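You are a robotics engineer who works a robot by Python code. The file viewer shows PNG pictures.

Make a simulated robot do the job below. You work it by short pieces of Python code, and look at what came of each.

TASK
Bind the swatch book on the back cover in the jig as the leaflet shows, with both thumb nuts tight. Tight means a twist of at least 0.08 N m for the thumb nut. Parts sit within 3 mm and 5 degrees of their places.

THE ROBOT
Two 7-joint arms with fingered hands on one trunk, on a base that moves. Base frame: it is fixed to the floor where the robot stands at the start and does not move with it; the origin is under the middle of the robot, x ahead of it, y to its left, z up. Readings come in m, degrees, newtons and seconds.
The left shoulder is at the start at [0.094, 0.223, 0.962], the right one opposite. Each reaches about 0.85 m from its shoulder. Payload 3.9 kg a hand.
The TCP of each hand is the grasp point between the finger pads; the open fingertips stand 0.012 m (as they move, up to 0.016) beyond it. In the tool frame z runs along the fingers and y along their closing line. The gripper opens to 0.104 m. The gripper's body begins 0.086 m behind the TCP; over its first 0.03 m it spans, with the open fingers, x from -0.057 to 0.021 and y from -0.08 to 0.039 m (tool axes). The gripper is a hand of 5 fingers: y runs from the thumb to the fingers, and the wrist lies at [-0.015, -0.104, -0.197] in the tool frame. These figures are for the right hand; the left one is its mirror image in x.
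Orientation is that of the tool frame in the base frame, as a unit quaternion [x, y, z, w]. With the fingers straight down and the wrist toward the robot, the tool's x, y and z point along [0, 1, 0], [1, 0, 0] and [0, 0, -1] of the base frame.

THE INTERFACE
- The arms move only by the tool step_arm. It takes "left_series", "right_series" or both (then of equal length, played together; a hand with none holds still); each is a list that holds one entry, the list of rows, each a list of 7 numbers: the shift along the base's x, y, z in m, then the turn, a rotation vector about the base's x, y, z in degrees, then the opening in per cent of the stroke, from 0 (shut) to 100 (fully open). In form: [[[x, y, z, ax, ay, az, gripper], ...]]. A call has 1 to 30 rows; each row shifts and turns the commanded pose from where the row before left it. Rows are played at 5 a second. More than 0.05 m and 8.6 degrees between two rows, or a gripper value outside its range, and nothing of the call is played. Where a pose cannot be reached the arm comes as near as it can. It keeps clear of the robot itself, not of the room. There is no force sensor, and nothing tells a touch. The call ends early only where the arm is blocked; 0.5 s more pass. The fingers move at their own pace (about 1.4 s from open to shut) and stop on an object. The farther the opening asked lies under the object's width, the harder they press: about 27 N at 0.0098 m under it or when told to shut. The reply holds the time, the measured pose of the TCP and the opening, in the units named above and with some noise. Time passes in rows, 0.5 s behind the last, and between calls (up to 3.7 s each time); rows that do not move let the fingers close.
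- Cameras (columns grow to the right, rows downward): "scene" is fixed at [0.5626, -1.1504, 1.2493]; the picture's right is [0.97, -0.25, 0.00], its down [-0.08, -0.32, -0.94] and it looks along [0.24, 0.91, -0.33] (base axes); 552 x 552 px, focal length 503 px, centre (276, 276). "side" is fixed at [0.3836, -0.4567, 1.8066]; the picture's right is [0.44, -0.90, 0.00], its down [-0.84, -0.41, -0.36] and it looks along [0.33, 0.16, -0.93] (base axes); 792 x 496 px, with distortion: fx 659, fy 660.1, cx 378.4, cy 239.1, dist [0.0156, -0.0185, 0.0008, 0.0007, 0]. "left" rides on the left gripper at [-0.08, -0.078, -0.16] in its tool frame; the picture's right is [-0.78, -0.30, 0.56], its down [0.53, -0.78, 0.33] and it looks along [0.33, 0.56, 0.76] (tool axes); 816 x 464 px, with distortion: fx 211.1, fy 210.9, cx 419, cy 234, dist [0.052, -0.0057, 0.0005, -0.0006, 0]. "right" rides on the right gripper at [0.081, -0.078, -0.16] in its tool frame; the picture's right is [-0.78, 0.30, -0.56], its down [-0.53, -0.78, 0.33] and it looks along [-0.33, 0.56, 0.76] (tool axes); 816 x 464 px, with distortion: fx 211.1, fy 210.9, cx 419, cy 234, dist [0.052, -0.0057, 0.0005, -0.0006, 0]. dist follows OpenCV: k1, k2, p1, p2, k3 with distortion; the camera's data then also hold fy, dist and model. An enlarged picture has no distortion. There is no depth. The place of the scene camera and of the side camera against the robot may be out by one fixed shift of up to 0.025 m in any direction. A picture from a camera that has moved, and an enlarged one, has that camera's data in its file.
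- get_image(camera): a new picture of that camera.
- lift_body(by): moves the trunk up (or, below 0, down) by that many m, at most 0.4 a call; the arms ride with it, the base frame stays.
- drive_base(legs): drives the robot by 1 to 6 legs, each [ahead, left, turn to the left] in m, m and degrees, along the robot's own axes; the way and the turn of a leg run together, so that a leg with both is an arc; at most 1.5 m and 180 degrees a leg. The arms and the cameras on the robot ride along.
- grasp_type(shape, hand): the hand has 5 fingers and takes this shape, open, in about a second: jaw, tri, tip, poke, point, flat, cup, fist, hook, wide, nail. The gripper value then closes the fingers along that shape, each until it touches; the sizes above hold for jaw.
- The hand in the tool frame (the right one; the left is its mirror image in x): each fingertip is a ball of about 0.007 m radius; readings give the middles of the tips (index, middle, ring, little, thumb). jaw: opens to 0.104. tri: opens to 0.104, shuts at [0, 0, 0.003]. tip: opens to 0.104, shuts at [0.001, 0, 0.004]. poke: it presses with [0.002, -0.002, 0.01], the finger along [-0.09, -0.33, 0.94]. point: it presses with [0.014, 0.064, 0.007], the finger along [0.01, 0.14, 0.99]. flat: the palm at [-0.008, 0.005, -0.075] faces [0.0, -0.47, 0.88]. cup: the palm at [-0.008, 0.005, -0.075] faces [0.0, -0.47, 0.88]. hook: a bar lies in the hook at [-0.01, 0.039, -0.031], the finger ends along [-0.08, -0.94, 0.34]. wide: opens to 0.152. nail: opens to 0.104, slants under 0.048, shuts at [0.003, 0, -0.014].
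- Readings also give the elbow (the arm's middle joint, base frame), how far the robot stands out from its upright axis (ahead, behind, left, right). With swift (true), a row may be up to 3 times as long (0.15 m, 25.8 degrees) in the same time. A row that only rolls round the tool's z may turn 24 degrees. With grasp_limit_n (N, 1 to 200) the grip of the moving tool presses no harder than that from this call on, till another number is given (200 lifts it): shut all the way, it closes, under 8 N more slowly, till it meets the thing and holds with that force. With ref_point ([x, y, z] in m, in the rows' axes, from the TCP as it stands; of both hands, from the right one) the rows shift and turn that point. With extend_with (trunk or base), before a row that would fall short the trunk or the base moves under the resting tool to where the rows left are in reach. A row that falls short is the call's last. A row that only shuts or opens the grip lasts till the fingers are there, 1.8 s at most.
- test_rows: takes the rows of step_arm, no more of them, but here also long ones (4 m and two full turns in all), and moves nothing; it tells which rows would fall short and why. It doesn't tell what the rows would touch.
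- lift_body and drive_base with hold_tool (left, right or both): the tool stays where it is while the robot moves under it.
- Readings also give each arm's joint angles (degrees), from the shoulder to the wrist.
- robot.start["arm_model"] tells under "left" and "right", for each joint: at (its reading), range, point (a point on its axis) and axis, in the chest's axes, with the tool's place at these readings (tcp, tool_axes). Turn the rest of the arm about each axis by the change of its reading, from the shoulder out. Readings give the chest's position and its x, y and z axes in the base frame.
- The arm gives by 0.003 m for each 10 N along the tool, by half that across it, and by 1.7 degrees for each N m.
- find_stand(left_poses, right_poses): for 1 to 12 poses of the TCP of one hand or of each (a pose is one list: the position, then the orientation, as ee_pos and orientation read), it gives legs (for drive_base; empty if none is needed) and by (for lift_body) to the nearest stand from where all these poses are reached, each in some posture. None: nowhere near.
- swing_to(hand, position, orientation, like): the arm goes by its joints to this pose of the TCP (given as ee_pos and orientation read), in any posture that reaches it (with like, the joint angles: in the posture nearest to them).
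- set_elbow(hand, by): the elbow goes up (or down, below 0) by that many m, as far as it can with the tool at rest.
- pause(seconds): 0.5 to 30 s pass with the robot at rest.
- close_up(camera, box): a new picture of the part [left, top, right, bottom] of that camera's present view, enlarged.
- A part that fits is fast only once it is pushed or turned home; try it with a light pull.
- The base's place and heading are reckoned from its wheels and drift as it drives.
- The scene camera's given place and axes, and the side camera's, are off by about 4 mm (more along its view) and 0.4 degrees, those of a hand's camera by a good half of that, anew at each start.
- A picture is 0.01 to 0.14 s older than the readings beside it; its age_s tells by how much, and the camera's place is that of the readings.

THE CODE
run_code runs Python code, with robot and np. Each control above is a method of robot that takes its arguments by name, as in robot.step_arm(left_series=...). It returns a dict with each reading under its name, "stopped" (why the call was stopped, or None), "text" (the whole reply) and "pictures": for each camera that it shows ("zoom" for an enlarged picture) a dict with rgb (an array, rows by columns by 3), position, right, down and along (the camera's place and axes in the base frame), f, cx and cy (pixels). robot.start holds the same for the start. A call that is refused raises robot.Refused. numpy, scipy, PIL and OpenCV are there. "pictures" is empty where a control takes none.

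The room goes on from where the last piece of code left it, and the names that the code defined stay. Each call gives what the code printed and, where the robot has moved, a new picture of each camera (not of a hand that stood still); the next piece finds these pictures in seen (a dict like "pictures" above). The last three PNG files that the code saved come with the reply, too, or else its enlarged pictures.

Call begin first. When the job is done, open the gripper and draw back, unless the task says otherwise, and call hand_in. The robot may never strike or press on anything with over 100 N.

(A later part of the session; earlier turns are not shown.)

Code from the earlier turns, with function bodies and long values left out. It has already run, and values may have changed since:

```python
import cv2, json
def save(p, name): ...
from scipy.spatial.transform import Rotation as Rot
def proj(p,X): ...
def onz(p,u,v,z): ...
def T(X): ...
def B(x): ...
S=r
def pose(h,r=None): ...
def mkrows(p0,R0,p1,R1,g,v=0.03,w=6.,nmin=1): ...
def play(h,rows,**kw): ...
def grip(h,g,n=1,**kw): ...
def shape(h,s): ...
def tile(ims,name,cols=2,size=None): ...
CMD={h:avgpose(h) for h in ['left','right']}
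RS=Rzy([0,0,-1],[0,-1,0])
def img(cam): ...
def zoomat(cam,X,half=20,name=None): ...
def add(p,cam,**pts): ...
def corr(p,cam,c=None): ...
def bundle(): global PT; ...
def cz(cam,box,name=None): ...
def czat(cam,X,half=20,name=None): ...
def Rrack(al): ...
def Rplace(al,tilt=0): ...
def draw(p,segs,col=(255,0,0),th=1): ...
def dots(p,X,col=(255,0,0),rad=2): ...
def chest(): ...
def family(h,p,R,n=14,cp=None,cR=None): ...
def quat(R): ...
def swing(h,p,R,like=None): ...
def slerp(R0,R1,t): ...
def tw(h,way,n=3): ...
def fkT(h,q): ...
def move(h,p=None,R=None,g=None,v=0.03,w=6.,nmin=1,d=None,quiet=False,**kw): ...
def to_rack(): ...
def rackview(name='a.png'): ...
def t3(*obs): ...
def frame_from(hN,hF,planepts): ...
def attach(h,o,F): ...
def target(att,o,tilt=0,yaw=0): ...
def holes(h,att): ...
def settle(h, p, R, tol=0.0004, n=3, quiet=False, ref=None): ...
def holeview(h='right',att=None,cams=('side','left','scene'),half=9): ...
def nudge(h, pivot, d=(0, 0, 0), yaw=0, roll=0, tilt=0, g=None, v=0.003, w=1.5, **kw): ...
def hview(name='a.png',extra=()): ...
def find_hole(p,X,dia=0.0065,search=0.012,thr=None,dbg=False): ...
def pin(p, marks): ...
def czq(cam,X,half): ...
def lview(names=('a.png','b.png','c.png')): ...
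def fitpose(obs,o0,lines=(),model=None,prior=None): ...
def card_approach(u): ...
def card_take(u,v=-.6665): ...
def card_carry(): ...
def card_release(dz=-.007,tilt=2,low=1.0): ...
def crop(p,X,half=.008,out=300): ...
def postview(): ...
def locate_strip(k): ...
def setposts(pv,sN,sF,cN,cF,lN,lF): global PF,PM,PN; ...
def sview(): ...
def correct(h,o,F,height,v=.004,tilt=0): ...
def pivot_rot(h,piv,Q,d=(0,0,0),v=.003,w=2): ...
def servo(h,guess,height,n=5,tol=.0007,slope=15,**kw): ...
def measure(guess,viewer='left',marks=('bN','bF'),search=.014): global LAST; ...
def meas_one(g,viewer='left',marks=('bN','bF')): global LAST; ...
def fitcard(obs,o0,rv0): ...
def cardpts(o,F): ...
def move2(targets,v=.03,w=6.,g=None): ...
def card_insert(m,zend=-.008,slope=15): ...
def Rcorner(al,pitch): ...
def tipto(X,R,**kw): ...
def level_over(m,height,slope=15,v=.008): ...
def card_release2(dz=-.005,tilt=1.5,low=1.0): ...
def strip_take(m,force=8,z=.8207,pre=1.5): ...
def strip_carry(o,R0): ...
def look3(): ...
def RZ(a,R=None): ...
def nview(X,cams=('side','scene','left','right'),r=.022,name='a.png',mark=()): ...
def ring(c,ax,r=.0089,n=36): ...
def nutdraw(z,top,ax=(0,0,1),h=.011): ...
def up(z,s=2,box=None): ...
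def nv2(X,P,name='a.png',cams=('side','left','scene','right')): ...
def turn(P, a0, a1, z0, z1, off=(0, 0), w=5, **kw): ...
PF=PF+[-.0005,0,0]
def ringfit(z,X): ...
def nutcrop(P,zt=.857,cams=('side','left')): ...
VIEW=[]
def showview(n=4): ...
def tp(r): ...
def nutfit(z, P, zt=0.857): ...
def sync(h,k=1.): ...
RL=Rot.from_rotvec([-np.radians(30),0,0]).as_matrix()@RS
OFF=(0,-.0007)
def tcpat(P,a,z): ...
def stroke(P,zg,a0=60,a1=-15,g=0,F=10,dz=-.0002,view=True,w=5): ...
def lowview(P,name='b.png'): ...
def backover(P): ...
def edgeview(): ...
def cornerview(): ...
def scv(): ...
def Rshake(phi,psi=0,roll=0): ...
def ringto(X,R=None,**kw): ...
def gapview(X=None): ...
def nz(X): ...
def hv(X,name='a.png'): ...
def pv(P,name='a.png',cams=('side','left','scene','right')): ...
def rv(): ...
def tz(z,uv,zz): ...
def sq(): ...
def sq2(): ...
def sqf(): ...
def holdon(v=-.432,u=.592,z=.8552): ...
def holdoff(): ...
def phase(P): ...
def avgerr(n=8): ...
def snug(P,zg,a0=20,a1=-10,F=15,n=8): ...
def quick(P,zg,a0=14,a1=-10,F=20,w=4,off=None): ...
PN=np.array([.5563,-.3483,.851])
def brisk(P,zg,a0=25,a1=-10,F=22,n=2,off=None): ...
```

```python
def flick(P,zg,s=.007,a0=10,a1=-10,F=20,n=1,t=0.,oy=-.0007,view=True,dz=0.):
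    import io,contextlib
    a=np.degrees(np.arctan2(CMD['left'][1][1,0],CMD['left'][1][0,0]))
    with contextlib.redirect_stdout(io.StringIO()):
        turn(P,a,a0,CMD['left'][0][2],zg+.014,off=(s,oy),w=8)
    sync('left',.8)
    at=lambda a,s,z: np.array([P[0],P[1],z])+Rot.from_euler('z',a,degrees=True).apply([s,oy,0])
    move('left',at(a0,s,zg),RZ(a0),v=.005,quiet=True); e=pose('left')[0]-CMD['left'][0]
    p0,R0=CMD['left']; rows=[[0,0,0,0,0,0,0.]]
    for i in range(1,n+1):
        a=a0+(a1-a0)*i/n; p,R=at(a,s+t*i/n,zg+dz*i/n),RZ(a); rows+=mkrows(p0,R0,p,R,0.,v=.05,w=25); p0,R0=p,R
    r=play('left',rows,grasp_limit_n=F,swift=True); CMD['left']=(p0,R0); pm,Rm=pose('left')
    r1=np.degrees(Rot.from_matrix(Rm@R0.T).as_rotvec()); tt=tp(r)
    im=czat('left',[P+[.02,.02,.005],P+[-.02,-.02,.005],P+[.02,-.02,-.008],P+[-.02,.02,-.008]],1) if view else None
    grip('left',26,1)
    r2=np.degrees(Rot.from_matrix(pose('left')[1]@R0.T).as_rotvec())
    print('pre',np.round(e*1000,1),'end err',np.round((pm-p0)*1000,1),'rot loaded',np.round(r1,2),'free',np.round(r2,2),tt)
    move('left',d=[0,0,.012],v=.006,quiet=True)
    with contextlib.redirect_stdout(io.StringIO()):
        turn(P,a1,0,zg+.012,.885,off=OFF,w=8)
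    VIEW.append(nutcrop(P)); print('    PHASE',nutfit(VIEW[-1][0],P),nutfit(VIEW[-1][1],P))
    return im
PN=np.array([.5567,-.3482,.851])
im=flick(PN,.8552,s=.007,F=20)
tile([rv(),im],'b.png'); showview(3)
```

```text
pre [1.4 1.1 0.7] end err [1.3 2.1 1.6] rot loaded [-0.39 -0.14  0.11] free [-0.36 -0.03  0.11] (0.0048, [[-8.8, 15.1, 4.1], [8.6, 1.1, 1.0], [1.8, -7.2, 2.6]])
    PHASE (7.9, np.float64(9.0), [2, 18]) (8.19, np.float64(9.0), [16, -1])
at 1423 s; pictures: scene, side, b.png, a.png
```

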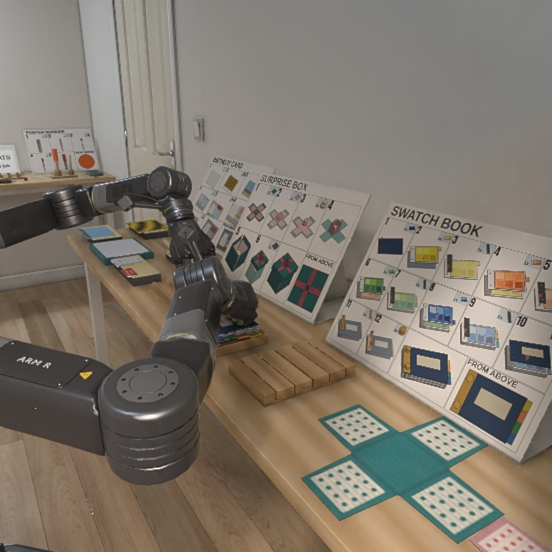

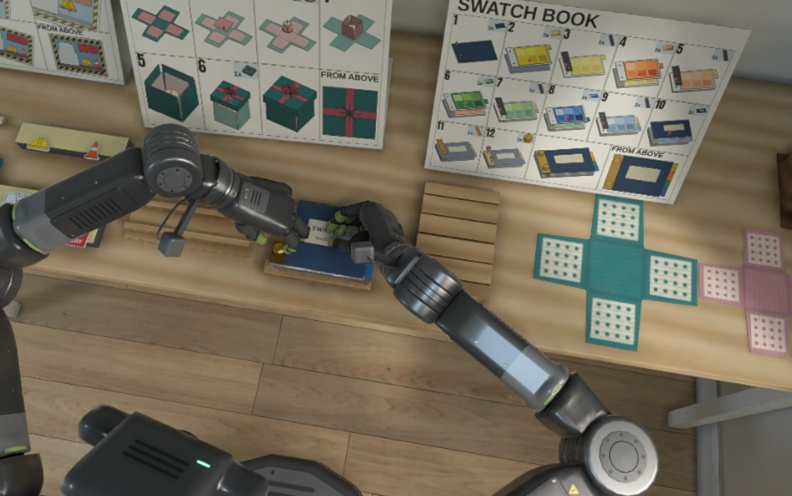

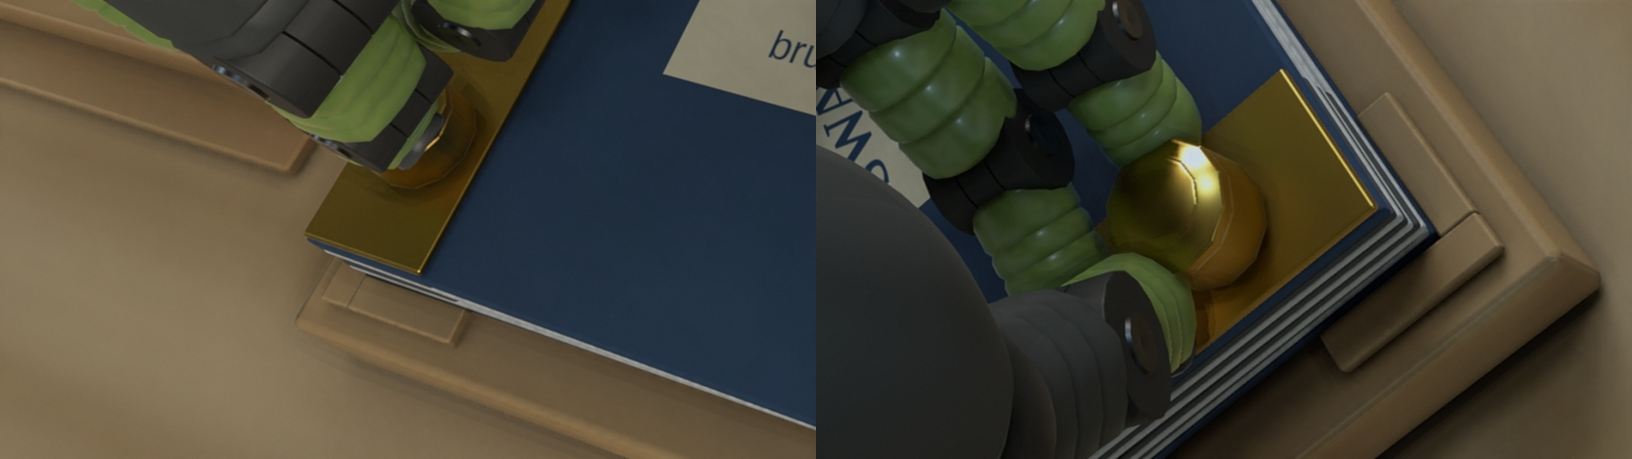

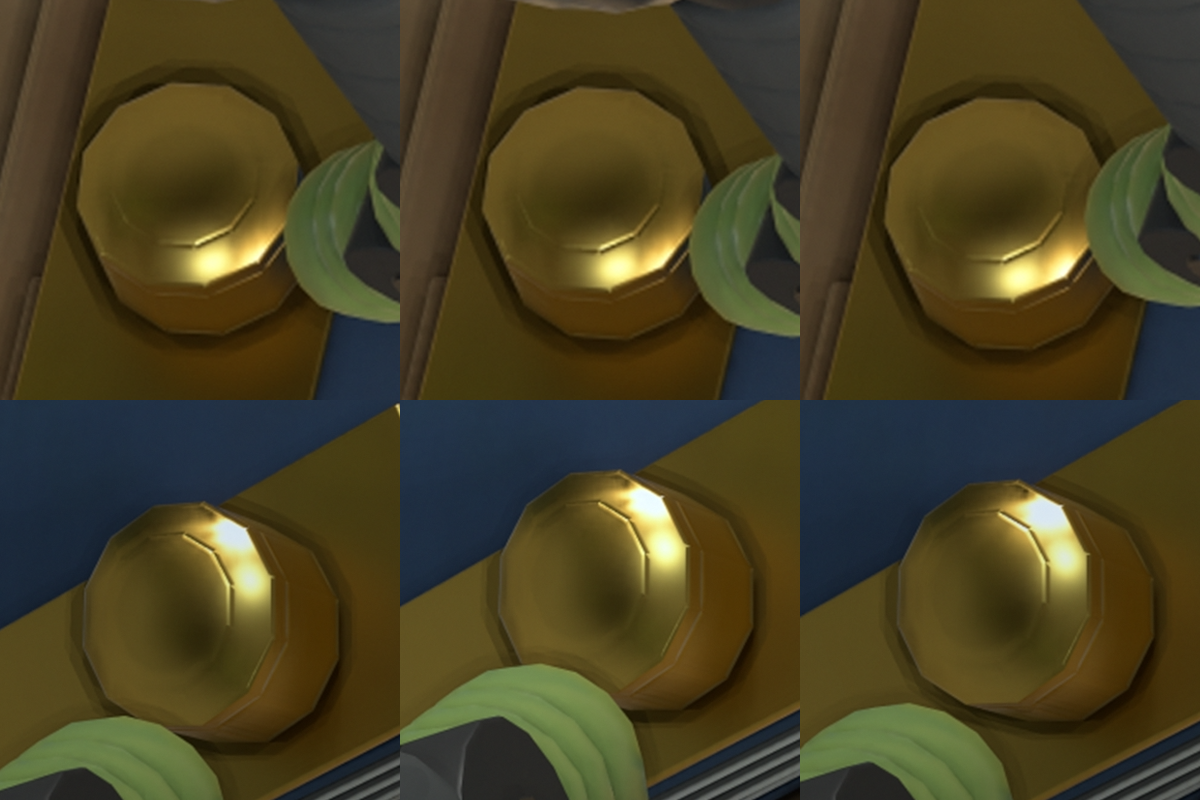

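```python
PN=np.array([.5563,-.3482,.851])
ims=[]
ims.append(flick(PN,.8552,s=.001,a0=0,a1=-8,F=18,t=-.003,n=2))
ims.append(flick(PN,.8552,s=.002,a0=0,a1=-8,F=24,t=-.0045,n=2))
tile([rv()]+ims,'b.png'); showview(3)
```

```text
Traceback (most recent call last):
  File "code226", line 3, in <module>
    ims.append(flick(PN,.8552,s=.001,a0=0,a1=-8,F=18,t=-.003,n=2))
               ~~~~~^^^^^^^^^^^^^^^^^^^^^^^^^^^^^^^^^^^^^^^^^^^^^
  File "code225", line 5, in flick
    turn(P,a,a0,CMD['left'][0][2],zg+.014,off=(s,oy),w=8)
    ~~~~^^^^^^^^^^^^^^^^^^^^^^^^^^^^^^^^^^^^^^^^^^^^^^^^^
  File "code148", line 10, in turn
    r=play('left',rows,**kw); CMD['left']=(p0,R0); pm,Rm=pose('left')
  File "code8", line 26, in play
    return r
           ^
UnboundLocalError: cannot access local variable 'r' where it is not associated with a value
at 1423 s; pictures: none, as the robot has not moved
```

```python
ims=[]
ims.append(flick(PN,.8552,s=.001,a0=2,a1=-6,F=18,t=-.003,n=2))
ims.append(flick(PN,.8552,s=.002,a0=2,a1=-6,F=24,t=-.0045,n=2))
tile([rv()]+ims,'b.png'); showview(3)
```

```text
pre [ 0.7  0.9 -0.8] end err [ 3.1 -1.3  0.3] rot loaded [-0.41 -0.27  0.25] free [-0.34  0.07  0.02] (0.0108, [[-7.9, 8.6, 3.3], [8.9, 9.3, 3.1], [-0.3, -10.0, 1.8]])
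    PHASE (7.88, np.float64(9.0), [4, 13]) (8.16, np.float64(10.0), [9, -2])
pre [-2.4 -0.2 -0.6] end err [-8.8 -4.5 -0.4] rot loaded [-0.27 -0.18 -0.45] free [-0.22  0.05  0.14] (0.0057, [[-7.6, 2.0, 1.9], [7.3, 4.2, 0.5], [-1.2, 9.6, -6.3]])
    PHASE (8.04, np.float64(3.0), [-7, 4]) (7.45, np.float64(4.0), [16, 11])
at 1438 s; pictures: scene, side, b.png, a.png
```

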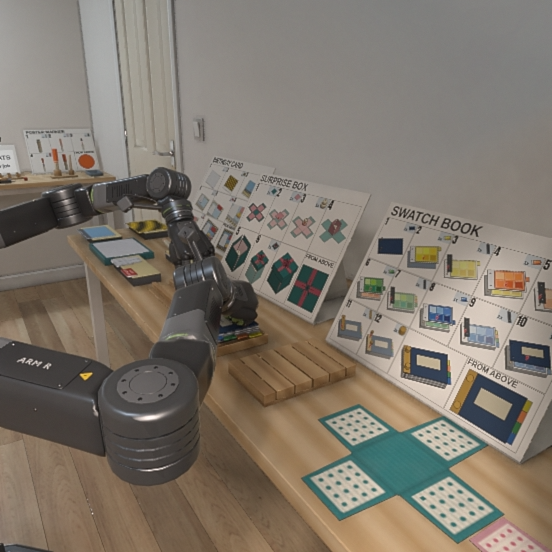

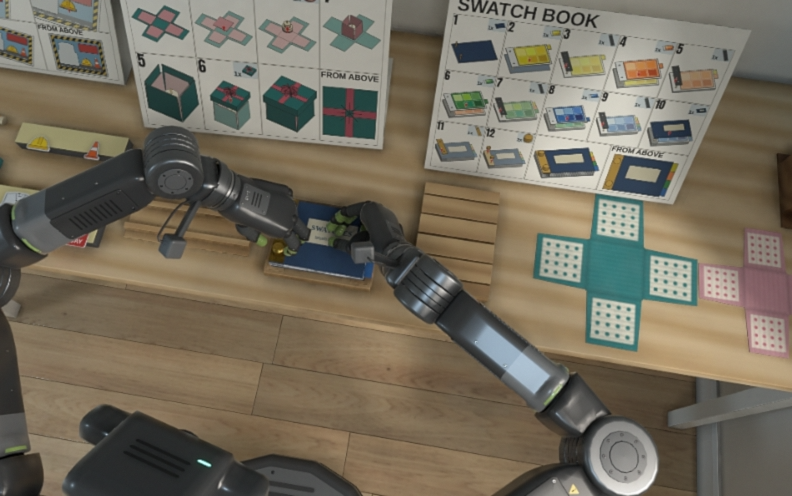

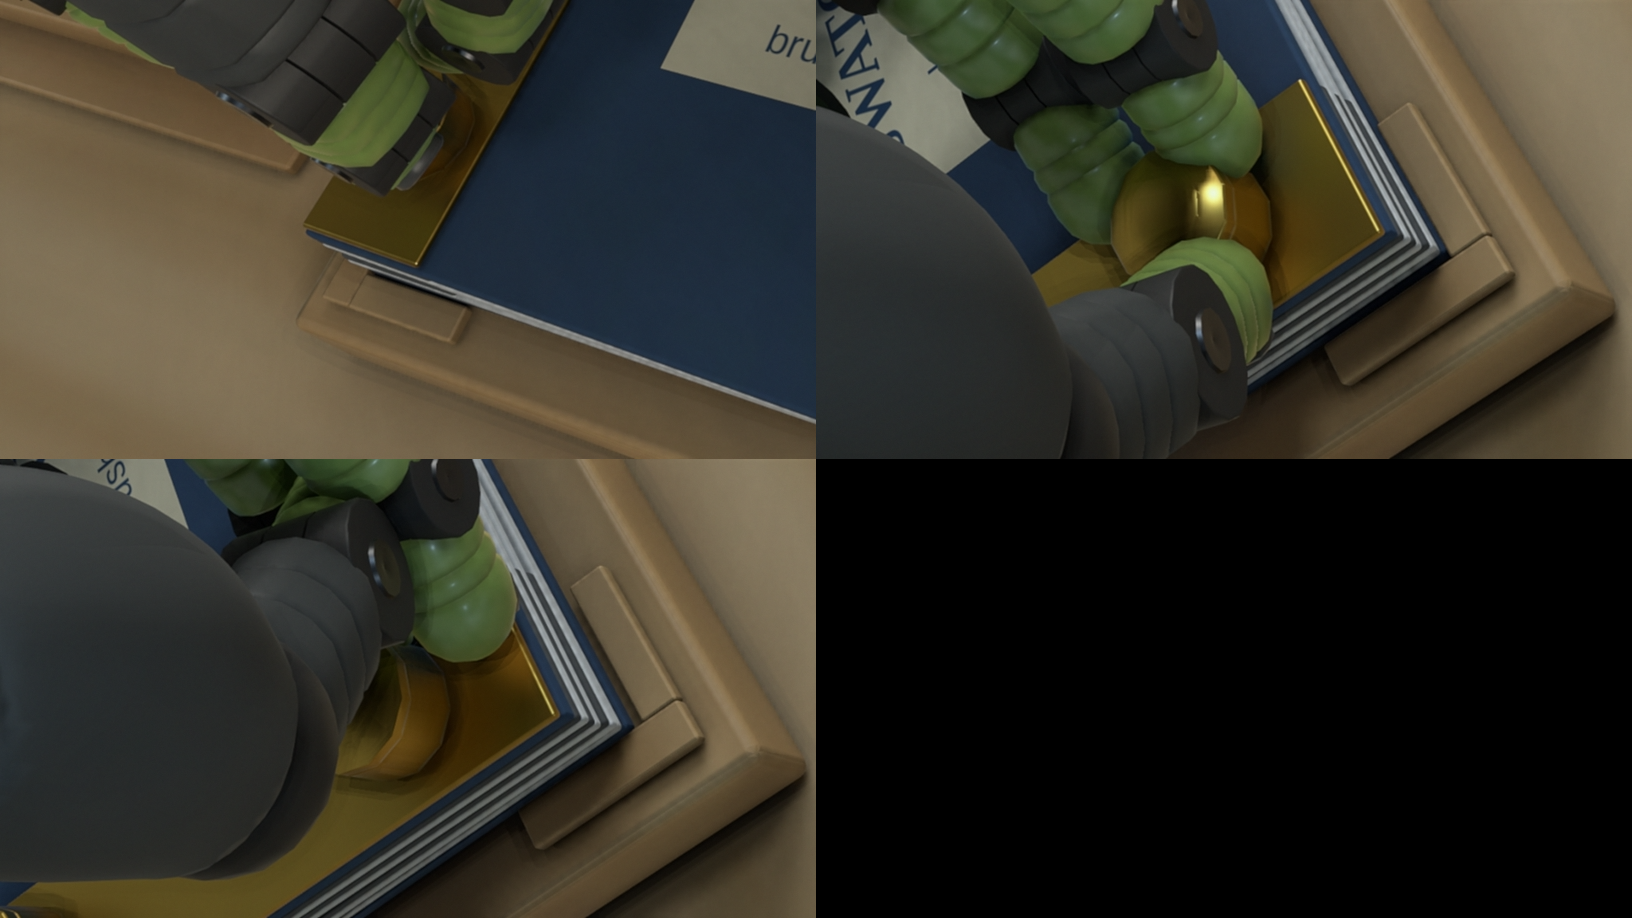

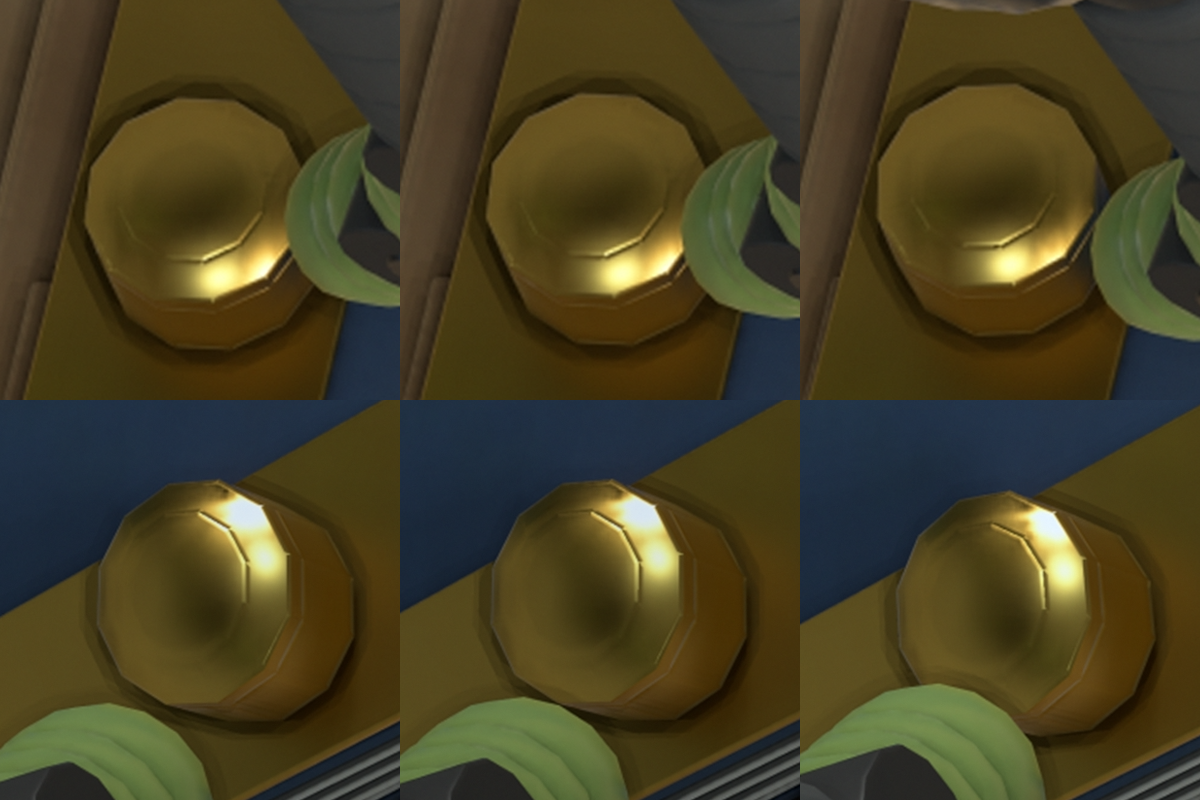

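```python
def hp(im,s=6,g=6):
    f=im.astype(np.float32); l=np.log(f.mean(2)+5); d=cv2.GaussianBlur(l,(0,0),1.5)-cv2.GaussianBlur(l,(0,0),s*2)
    o=np.clip(128+d*255*g,0,255).astype(np.uint8); return np.stack([o]*3,-1)
from PIL import Image
V=VIEW[-4:]
rows_=[np.concatenate([hp(v[k]['rgb']) for v in V],1) for k in (0,1)]
Image.fromarray(np.concatenate(rows_,0)).save('a.png')
X=np.array([PN[0],PN[1],.851])
zs=[czat('left',[X+[.010,.010,.004],X+[-.010,-.010,.004],X+[.010,-.010,-.006],X+[-.010,.010,-.006]],0) for i in range(6)]
m=np.mean([z['rgb'].astype(np.float32) for z in zs],0)
Image.fromarray(np.concatenate([np.clip(m*1.6,0,255).astype(np.uint8),hp(m,8,8)],0)).save('b.png')
```

```text
at 1438 s; pictures: a.png, b.png
```

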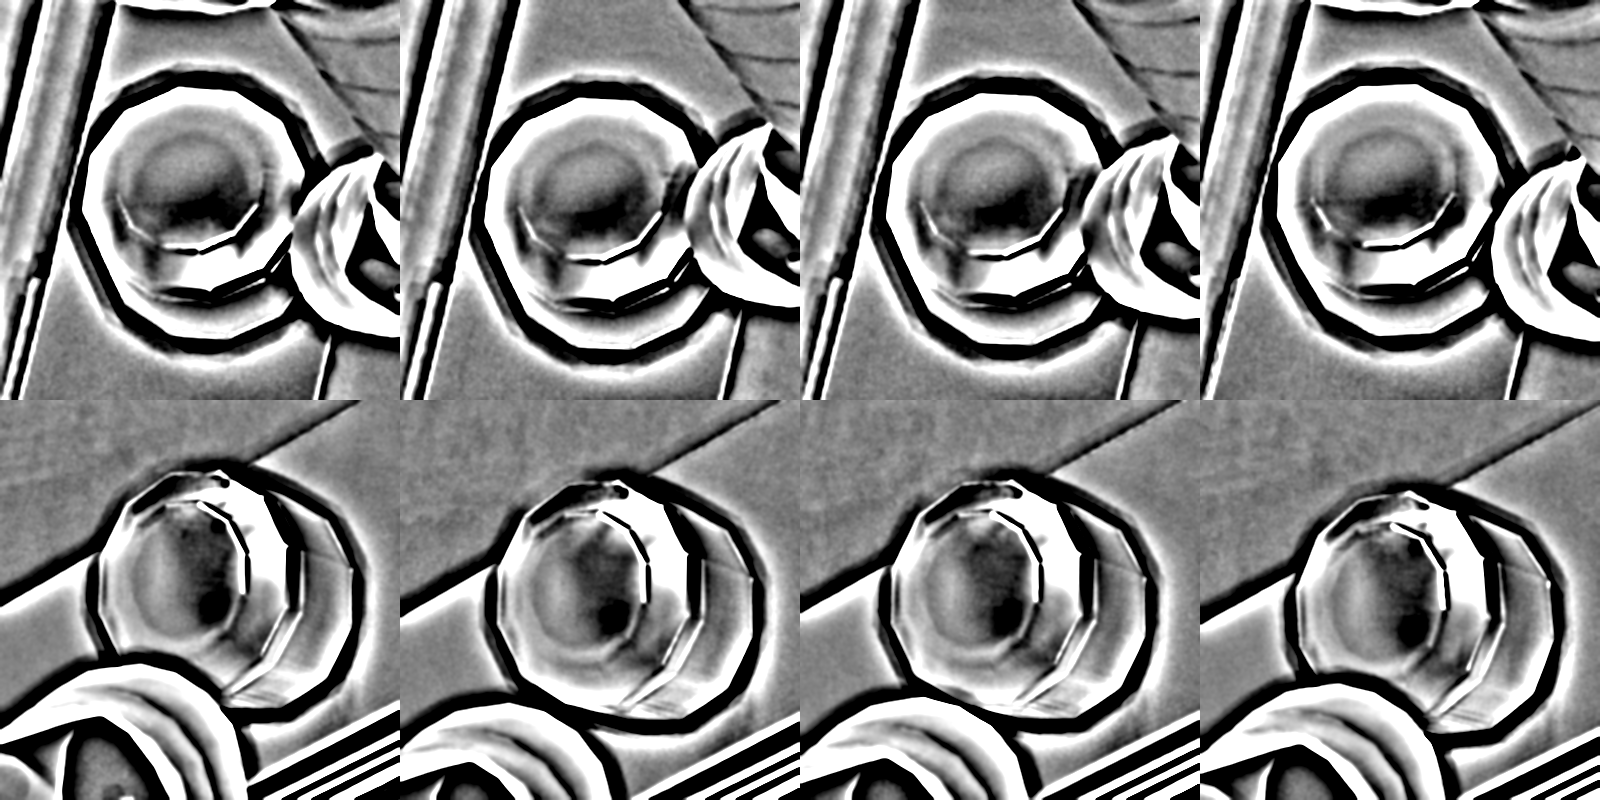

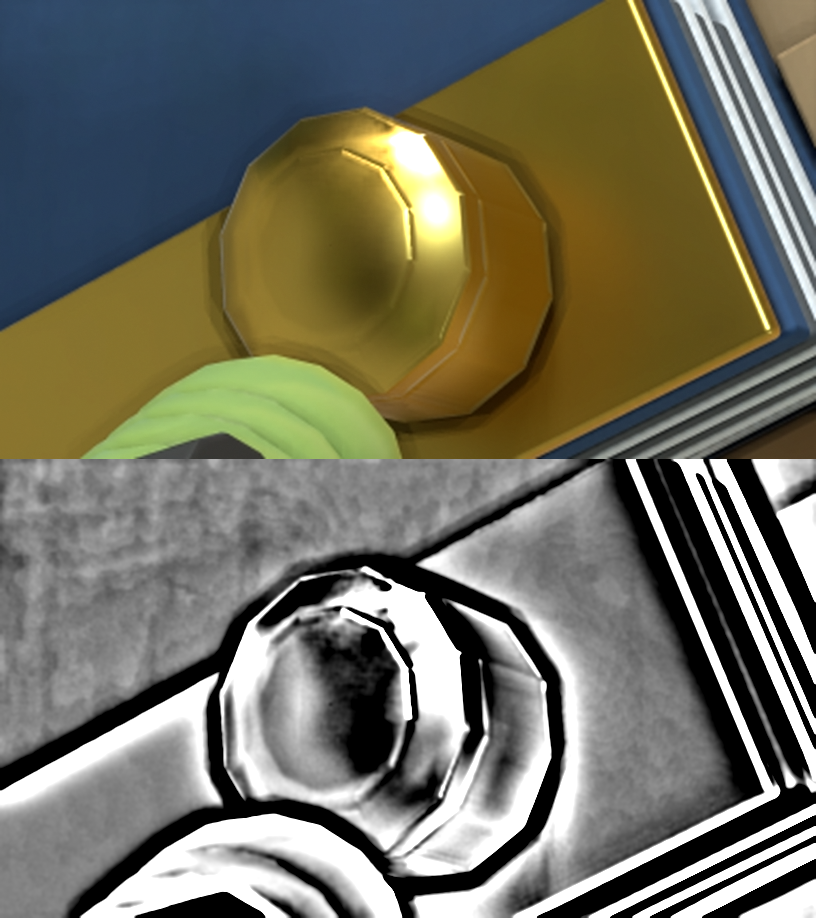

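```python
def toprect(z,P,zt=.857,N=160,half=.0062):
    sc,ph,sh=nutfit(z,P,zt)
    g=np.linspace(-half,half,N); U,Vv=np.meshgrid(g,g,indexing='ij')
    pts=np.c_[P[0]-U.ravel(),P[1]-Vv.ravel(),np.full(N*N,zt+.0006)]
    uv=proj(z,B(pts)).astype(np.float32)+np.array(sh,np.float32)
    im=cv2.remap(z['rgb'].astype(np.float32),uv[:,0].reshape(N,N),uv[:,1].reshape(N,N),cv2.INTER_LINEAR)
    l=np.log(im[...,:2].mean(2)+5); d=cv2.GaussianBlur(l,(0,0),1.3)-cv2.GaussianBlur(l,(0,0),4.5)
    return d,ph
def tovis(d,g=40): return np.stack([np.clip(128+d*255*g,0,255).astype(np.uint8)]*3,-1)
Pfix=np.array([.5563,-.3482,.851])
TR=[[toprect(v[k],Pfix) for v in VIEW[-8:]] for k in (0,1)]
print([[t[1] for t in r] for r in TR])
im=np.concatenate([np.concatenate([tovis(t[0]) for t in r],1) for r in TR],0)
Image.fromarray(cv2.resize(im,None,fx=1.25,fy=1.25)).save('a.png')
```

```text
[[np.float64(13.0), np.float64(14.0), np.float64(9.0), np.float64(10.0), np.float64(11.0), np.float64(9.0), np.float64(9.0), np.float64(3.0)], [np.float64(14.0), np.float64(15.0), np.float64(9.0), np.float64(9.0), np.float64(10.0), np.float64(9.0), np.float64(10.0), np.float64(4.0)]]
at 1438 s; pictures: a.png
```

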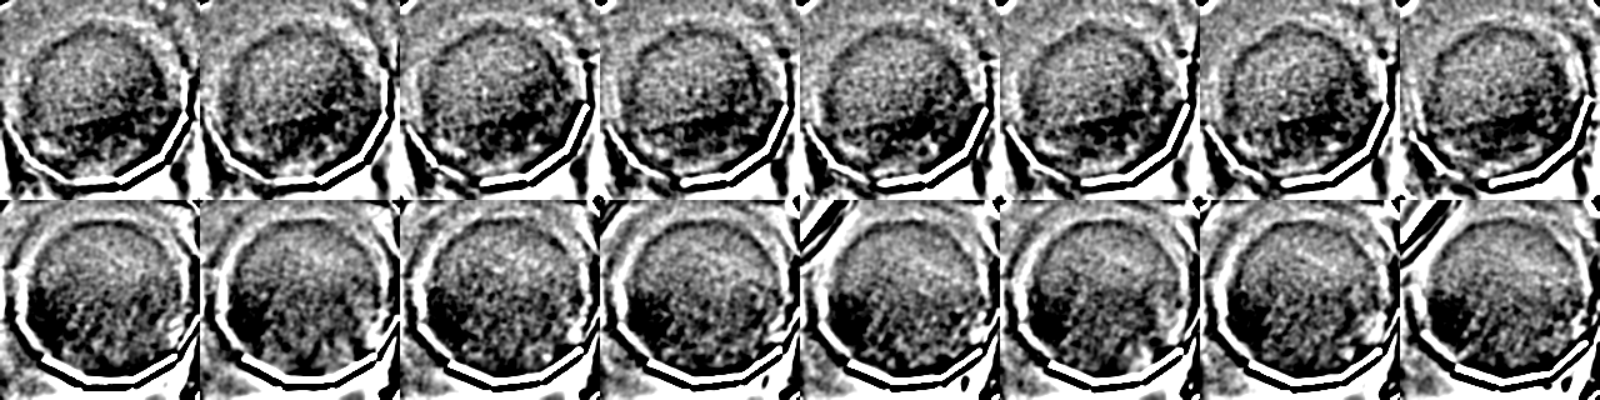

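```python
print(len(VIEW))
idx=list(range(len(VIEW)-26,len(VIEW)))
TRs={k:[toprect(VIEW[i][k],Pfix) for i in idx] for k in (0,1)}
N=160; yy,xx=np.mgrid[:N,:N]; rr=np.hypot(yy-79.5,xx-79.5)
def ncc(a,b,rad=55,sh=5):
    m=(rr<rad).astype(np.float32); out=[]
    for ang in range(-40,91,1):
        M=cv2.getRotationMatrix2D((79.5,79.5),-ang,1); ar=cv2.warpAffine(a,M,(N,N))*m
        t=ar[sh:-sh,sh:-sh]; c=cv2.matchTemplate(b*(rr<rad+4),t,cv2.TM_CCORR_NORMED); out.append(c.max())
    return np.array(out)
res={}
for k in (0,1):
    D=np.array([np.clip(t[0],-.015,.015) for t in TRs[k]]); D=D-D.mean(0); D=np.array([d-cv2.GaussianBlur(d,(0,0),6) for d in D]).astype(np.float32); res[k]=D
for j in range(1,len(idx)):
    c=[ncc(res[k][j-1].astype(np.float32),res[k][j].astype(np.float32)) for k in (0,1)]
    s=c[0]+c[1]
    print(j,'ph',TRs[0][j-1][1],'->',TRs[0][j][1],'side',c[0].argmax()-40,round(float(c[0].max()),2),'left',c[1].argmax()-40,round(float(c[1].max()),2),'sum',s.argmax()-40,round(float(s.max()),2),round(float(np.median(s)),2))
```

```text
69
1 ph 14.0 -> 1.0 side 14 0.15 left 0 0.18 sum 2 0.29 0.16
2 ph 1.0 -> 14.0 side 3 0.16 left 0 0.17 sum 1 0.3 0.13
3 ph 14.0 -> 25.0 side 6 0.13 left 78 0.12 sum 78 0.22 0.14
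4 ph 25.0 -> 15.0 side 6 0.16 left -8 0.15 sum 6 0.29 0.16
5 ph 15.0 -> 11.0 side 1 0.11 left -1 0.13 sum -1 0.24 0.14
6 ph 11.0 -> 2.0 side 4 0.12 left 30 0.16 sum 29 0.26 0.14
7 ph 2.0 -> 18.0 side 4 0.12 left -8 0.17 sum -8 0.27 0.13
8 ph 18.0 -> 3.0 side 22 0.12 left 1 0.13 sum 23 0.24 0.14
9 ph 3.0 -> 24.0 side 55 0.12 left -5 0.15 sum -5 0.22 0.14
10 ph 24.0 -> 27.0 side -1 0.16 left 0 0.15 sum -1 0.31 0.13
11 ph 27.0 -> 4.0 side 12 0.12 left 87 0.1 sum 37 0.18 0.13
12 ph 4.0 -> 5.0 side 20 0.1 left 0 0.2 sum 0 0.27 0.14
13 ph 5.0 -> 4.0 side 9 0.12 left 2 0.19 sum 1 0.28 0.14
14 ph 4.0 -> 5.0 side -1 0.15 left 2 0.19 sum -1 0.33 0.14
15 ph 5.0 -> 5.0 side 75 0.13 left -26 0.14 sum -26 0.21 0.15
16 ph 5.0 -> 5.0 side -33 0.11 left 49 0.12 sum -32 0.22 0.15
17 ph 5.0 -> 3.0 side -37 0.12 left -4 0.14 sum -1 0.25 0.14
18 ph 3.0 -> 13.0 side 90 0.12 left 52 0.14 sum 51 0.21 0.14
19 ph 13.0 -> 14.0 side -24 0.11 left -35 0.12 sum -23 0.21 0.14
20 ph 14.0 -> 9.0 side -8 0.12 left 84 0.14 sum -10 0.21 0.15
21 ph 9.0 -> 10.0 side 17 0.13 left -1 0.18 sum 44 0.25 0.16
22 ph 10.0 -> 11.0 side 2 0.12 left 3 0.17 sum 3 0.28 0.13
23 ph 11.0 -> 9.0 side -29 0.12 left -2 0.16 sum -3 0.22 0.15
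24 ph 9.0 -> 9.0 side 3 0.12 left 1 0.22 sum 2 0.32 0.15
25 ph 9.0 -> 3.0 side -2 0.12 left -1 0.19 sum -1 0.31 0.14
at 1438 s; pictures: none, as the robot has not moved
```

```python
def Rtilt(a,tl): return RZ(a)@Rot.from_euler('x',tl,degrees=True).as_matrix()
print(np.round(Rtilt(0,4)@np.array([0,-.016,0]),4))   # where the thumb goes for +4 deg
def pull(P,zg=.8550,s=.0012,a0=4,da=-2.,dt=-.0012,F=18,nmax=5,tl=-4,emax=5.5,oy=-.0007,sign=1):
    import io,contextlib
    a=np.degrees(np.arctan2(CMD['left'][1][1,0],CMD['left'][1][0,0]))
    with contextlib.redirect_stdout(io.StringIO()):
        turn(P,a,a0,CMD['left'][0][2],zg+.014,off=(s,oy),w=8)
    at=lambda a,s,z: np.array([P[0],P[1],z])+Rot.from_euler('z',a,degrees=True).apply([s,oy,0])
    move('left',at(a0,s,zg+.012),Rtilt(a0,tl),quiet=True); sync('left',.8)
    move('left',at(a0,s,zg),Rtilt(a0,tl),v=.005,quiet=True)
    def rd():
        pm,Rm=pose('left'); p0,R0=CMD['left']
        return RZ(a0).T@(pm-p0)*1000,np.degrees(Rot.from_matrix(Rm@R0.T).as_rotvec())
    e0,r0=rd()
    if abs(e0[0])>1.2:
        sync('left',.7); move('left',at(a0,s,zg),Rtilt(a0,tl),v=.005,quiet=True); e0,r0=rd()
    print('pre',np.round(e0,1),np.round(r0,2))
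    r=grip('left',0,1,grasp_limit_n=F); e,rr_=rd(); print('shut',np.round(e,1),np.round(rr_,2),tp(r))
    a=a0; ss=s; last=e[0]
    for i in range(nmax):
        a+=da; ss+=dt; p0,R0=CMD['left']; p,R=at(a,ss,zg),Rtilt(a,tl)
        r=play('left',mkrows(p0,R0,p,R,0.,v=.05,w=8)); CMD['left']=(p,R)
        e,rr_=rd(); th=np.array(r['left_fingertips'][4])*1000
        print(i,'cmd',round((ss-s)*1000,1),'err',np.round(e,1),np.round(rr_,2),tp(r))
        if sign*e[0]>emax or abs(th[0])>3.5 or th[2]<0 or sign*(e[0]-last)<-.8: break
        last=e[0]
    pm=pose('left')[0]; p0,R0=CMD['left']; p=p0+.7*(pm-p0)*[1,1,0]
    play('left',mkrows(p0,R0,p,R0,26.,v=.05,w=8)); CMD['left']=(p,R0)
    e,rr_=rd(); print('open',np.round(e,1),np.round(rr_,2))
    move('left',d=[0,0,.012],v=.006,quiet=True)
    move('left',tcpat(P,0,.885),RZ(0),quiet=True)
    VIEW.append(nutcrop(P)); print('    PHASE',nutfit(VIEW[-1][0],P),nutfit(VIEW[-1][1],P))
```

```text
[0.     0.016  0.0011]
at 1438 s; pictures: none, as the robot has not moved
```

```python
def nutpos(P,zt=.8545):
    z=VIEW[-1][0]; sc,ph,sh=nutfit(z,P,zt); uv=proj(z,B(np.array([[P[0],P[1],zt]])))[0]+sh
    X=T(onz(z,uv[0],uv[1],zt)); return np.array([X[0],X[1],.851])
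PN=nutpos(PN); print(PN, pose('right')[0]-CMD['right'][0])
pull(PN,F=18,nmax=5)
save(rv(),'b.png'); showview(3)
```

```text
[ 0.5567 -0.3472  0.851 ] [-0.     -0.0017  0.0046]
pre [ 1.1 -2.   1.9] [-0.33 -0.16 -0.13]
shut [0.6 0.  1.2] [-0.33 -0.16 -0.13] (0.0085, [[-9.5, 11.1, 3.9], [9.1, 7.7, 2.6], [-0.4, -10.4, 2.1]])
0 cmd -1.2 err [-0.8 -1.3  0.8] [-0.31 -0.1   0.14] (0.005, [[-9.0, 8.1, 4.1], [8.3, 7.3, 4.7], [-0.3, -9.2, 2.1]])
open [-0.2 -0.9  1.3] [-0.33 -0.21  0.14]
    PHASE (7.83, np.float64(7.0), [9, 19]) (8.4, np.float64(8.0), [6, -30])
at 1445 s; pictures: scene, left, side, b.png, a.png
```

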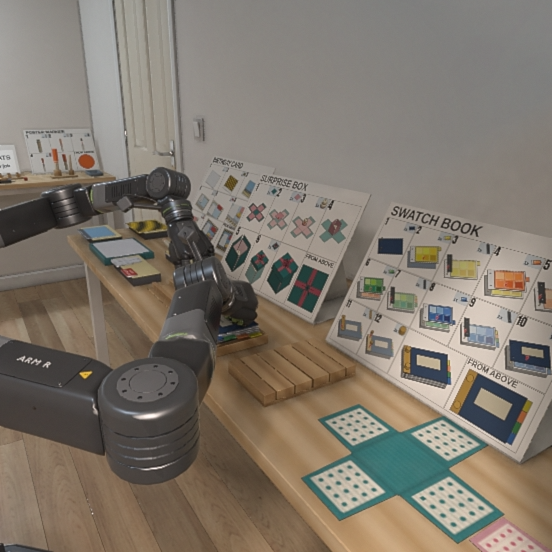

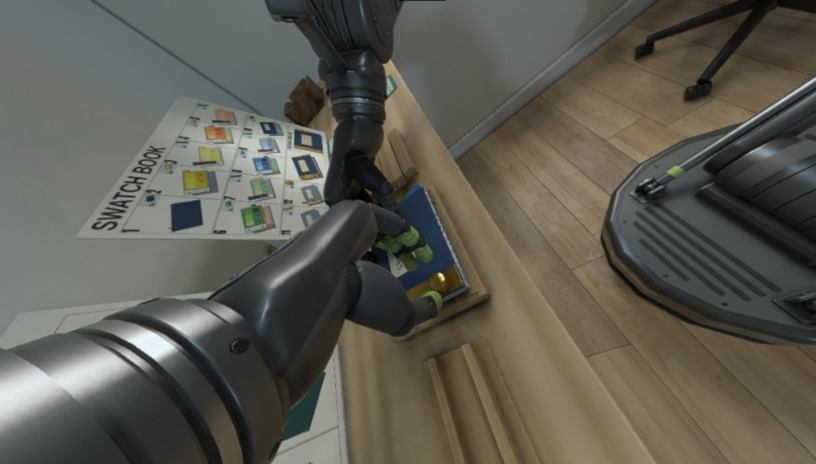

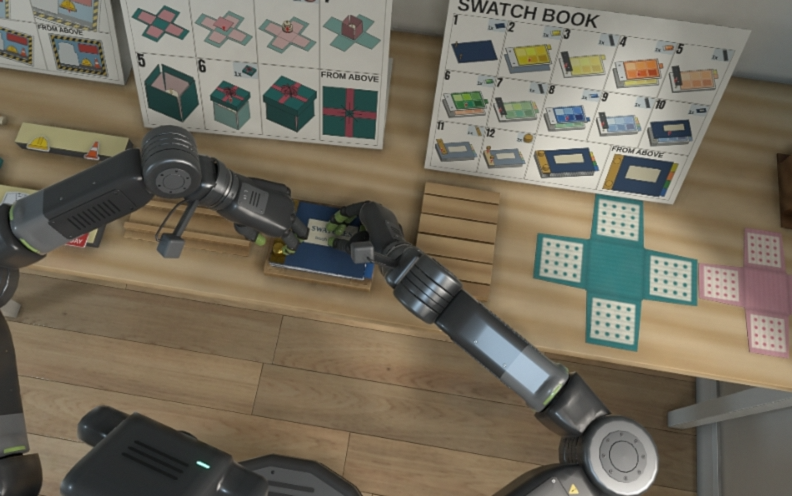

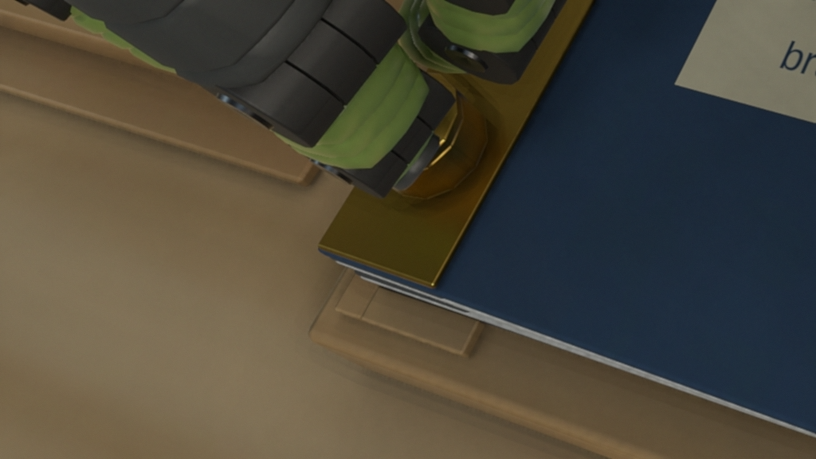

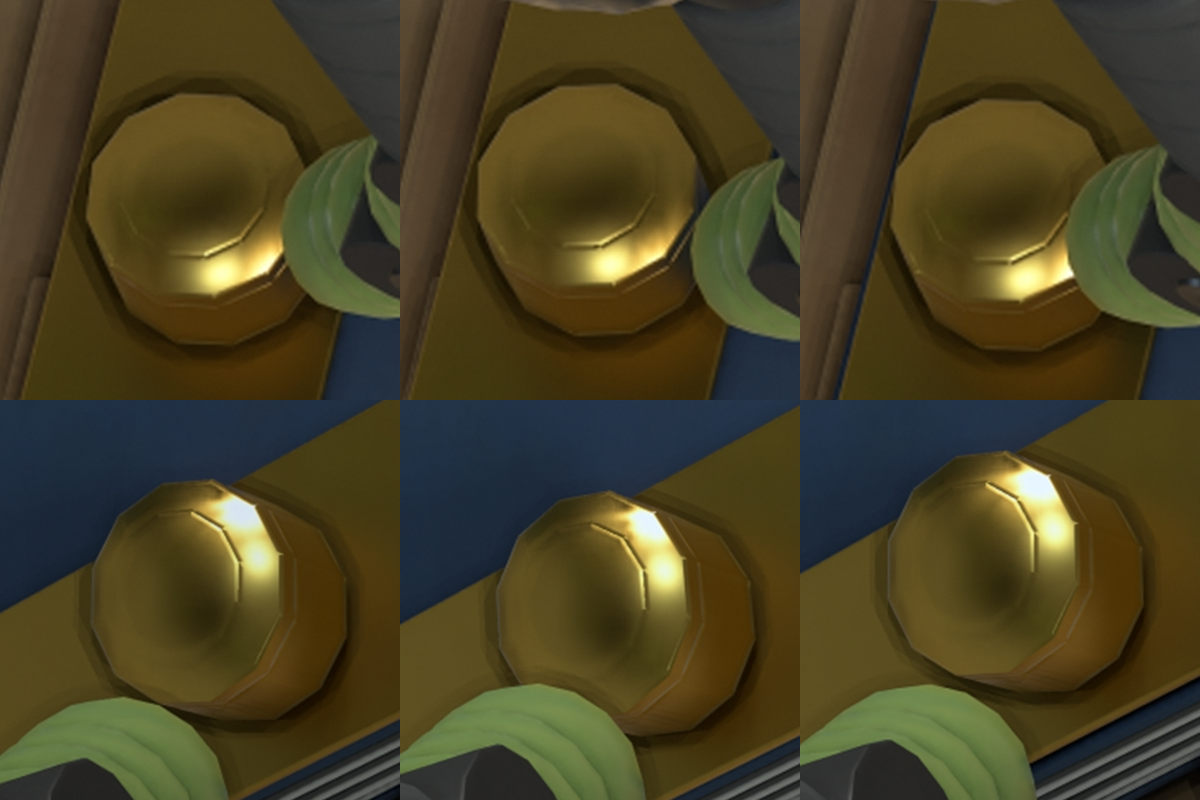

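```python
for i in range(3):
    PN=nutpos(PN)
    quick(PN,.8550,a0=6,a1=-8,F=12)
save(rv(),'b.png'); showview(4)
```

```text
pre [ 0.1  0.6 -1.1] end err [-0.1  1.  -0.6] rot loaded [-0.22  0.05  0.29] free [-0.11  0.02  0.18] (0.0116, [[-9.2, 13.5, 4.4], [9.0, 10.7, 2.8], [-1.9, -10.7, 2.0]])
    PHASE (8.03, np.float64(9.0), [6, 11]) (8.39, np.float64(9.0), [1, -11])
pre [-0.1 -0.2  0.5] end err [-0.  -0.3  0.6] rot loaded [-0.42  0.21  0.29] free [-0.42  0.21  0.29] (0.0089, [[-8.5, 7.2, 3.8], [9.2, 12.4, 4.0], [-2.5, -10.8, 3.2]])
    PHASE (8.01, np.float64(13.0), [9, 11]) (7.96, np.float64(15.0), [4, -12])
pre [-1.2  1.6  0. ] end err [-1.1  0.7  5.4] rot loaded [-0.39 -0.15 -0.17] free [ 0.05  0.22 -0.05] (0.0089, [[-8.4, 6.5, 2.9], [9.9, 9.8, 2.5], [-1.4, -6.0, 1.0]])
    PHASE (7.97, np.float64(24.0), [5, 11]) (8.47, np.float64(24.0), [-16, -16])
at 1465 s; pictures: scene, side, b.png, a.png
```

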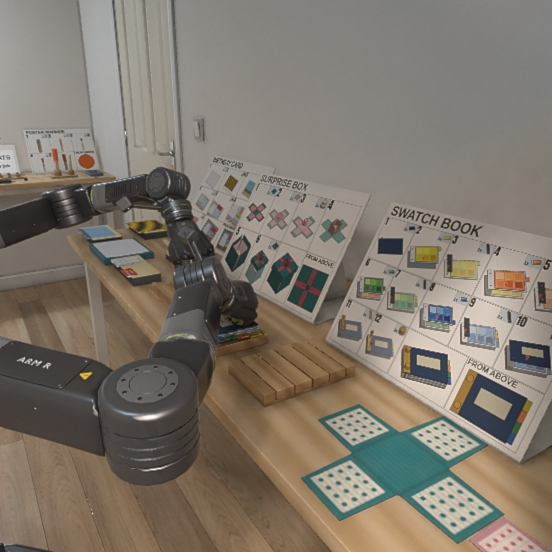

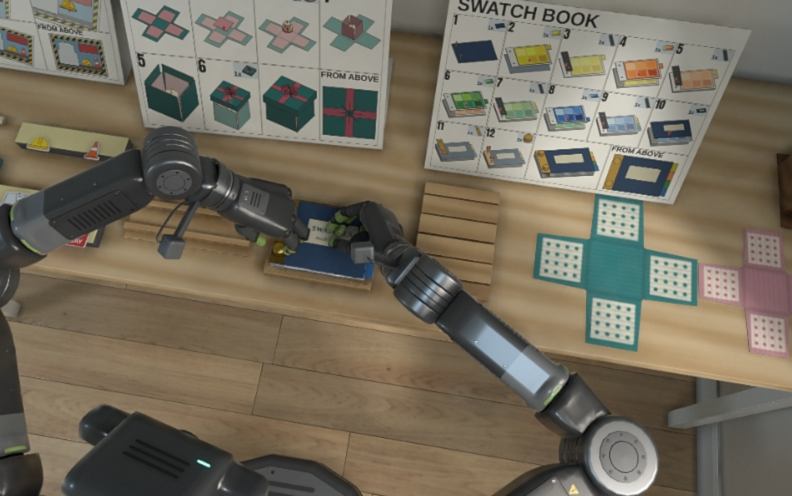

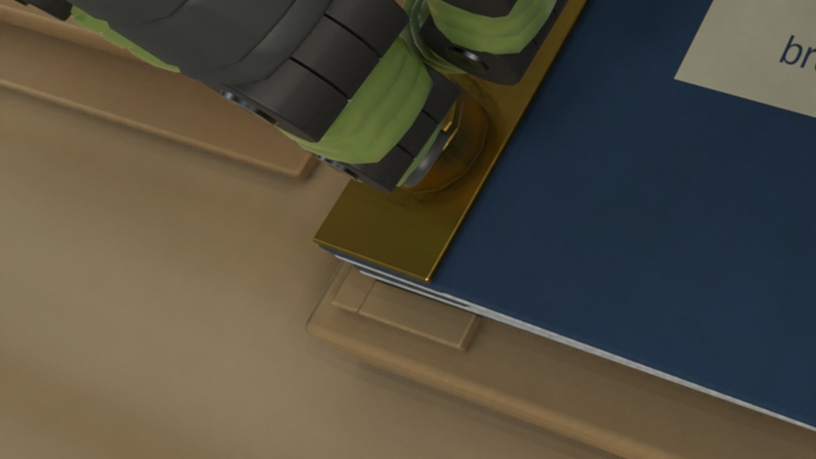

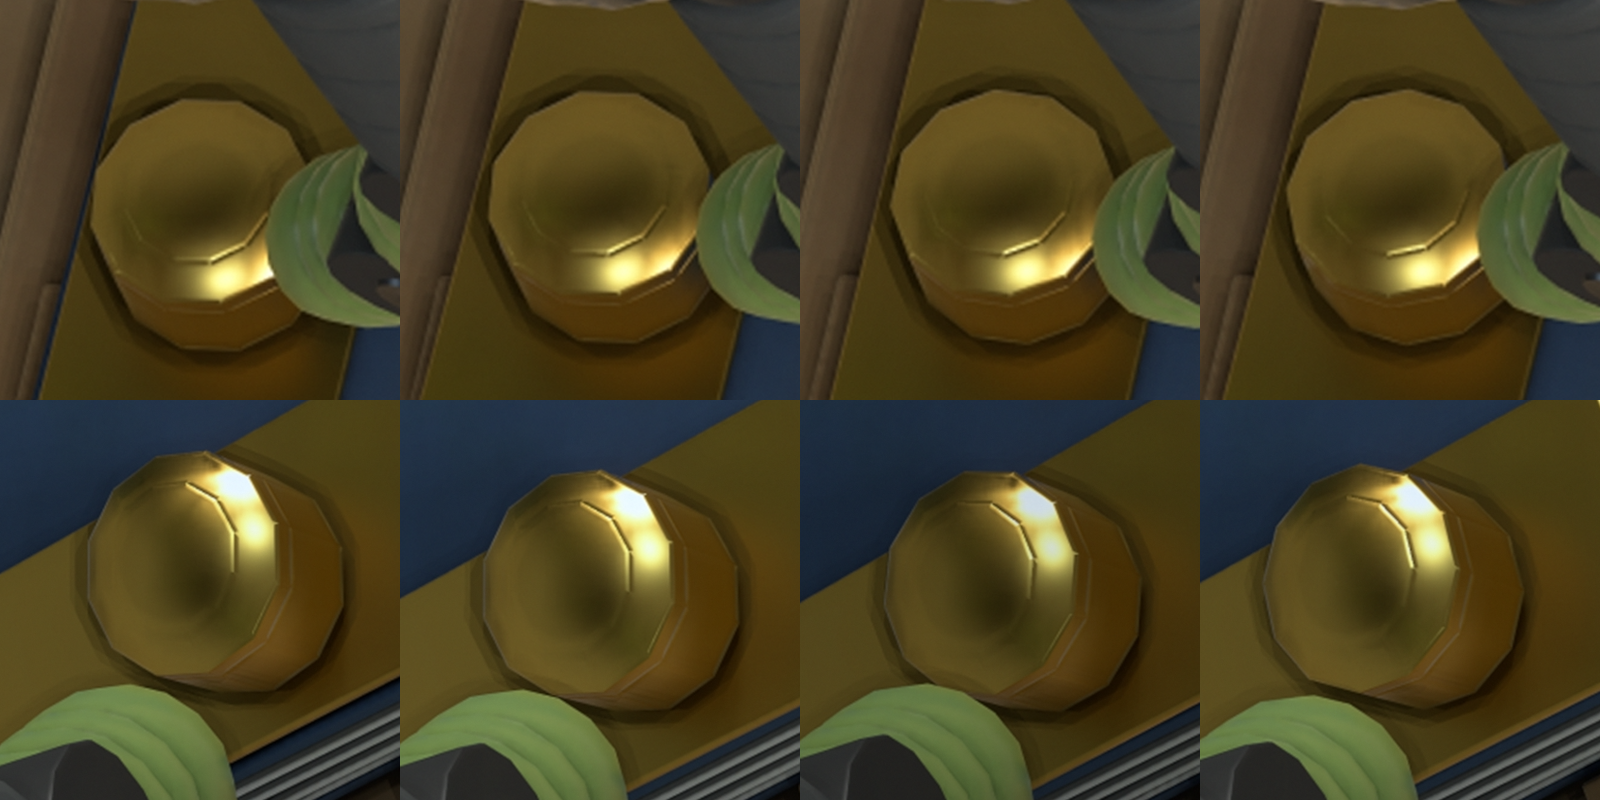

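```python
holdoff()
RL2=Rot.from_euler('x',-42,degrees=True).as_matrix()@RS; print(np.round(RL2.T,2),np.round(RL.T,2))
move('left',[.575,-.27,.89],RS,quiet=True)
move('left',[.59,-.25,.86],RL,quiet=True)
def lowz(P): return czat('left',[P+[.014,0,.008],P+[.014,0,-.013],P+[-.014,0,.008],P+[-.014,.012,-.013]],1)
a=lowz(PN)
move('left',[.66,-.25,.86],RL,quiet=True)
b=lowz(PF)
def scz(P): return czat('scene',[P+[.014,0,.008],P+[.014,0,-.013],P+[-.014,0,.008],P+[-.014,.012,-.013]],1)
def rz(P): return czat('right',[P+[.014,0,.008],P+[.014,0,-.013],P+[-.014,0,.008],P+[-.014,.012,-.013]],1)
tile([a,b,rz(PN),rz(PF)],'a.png'); tile([scz(PN),scz(PF)],'b.png')
```

```text
[[ 1.    0.    0.  ]
 [ 0.   -0.74  0.67]
 [ 0.   -0.67 -0.74]] [[ 1.    0.    0.  ]
 [ 0.   -0.87  0.5 ]
 [ 0.   -0.5  -0.87]]
at 1473 s; pictures: scene, right, left, side, a.png, b.png
```

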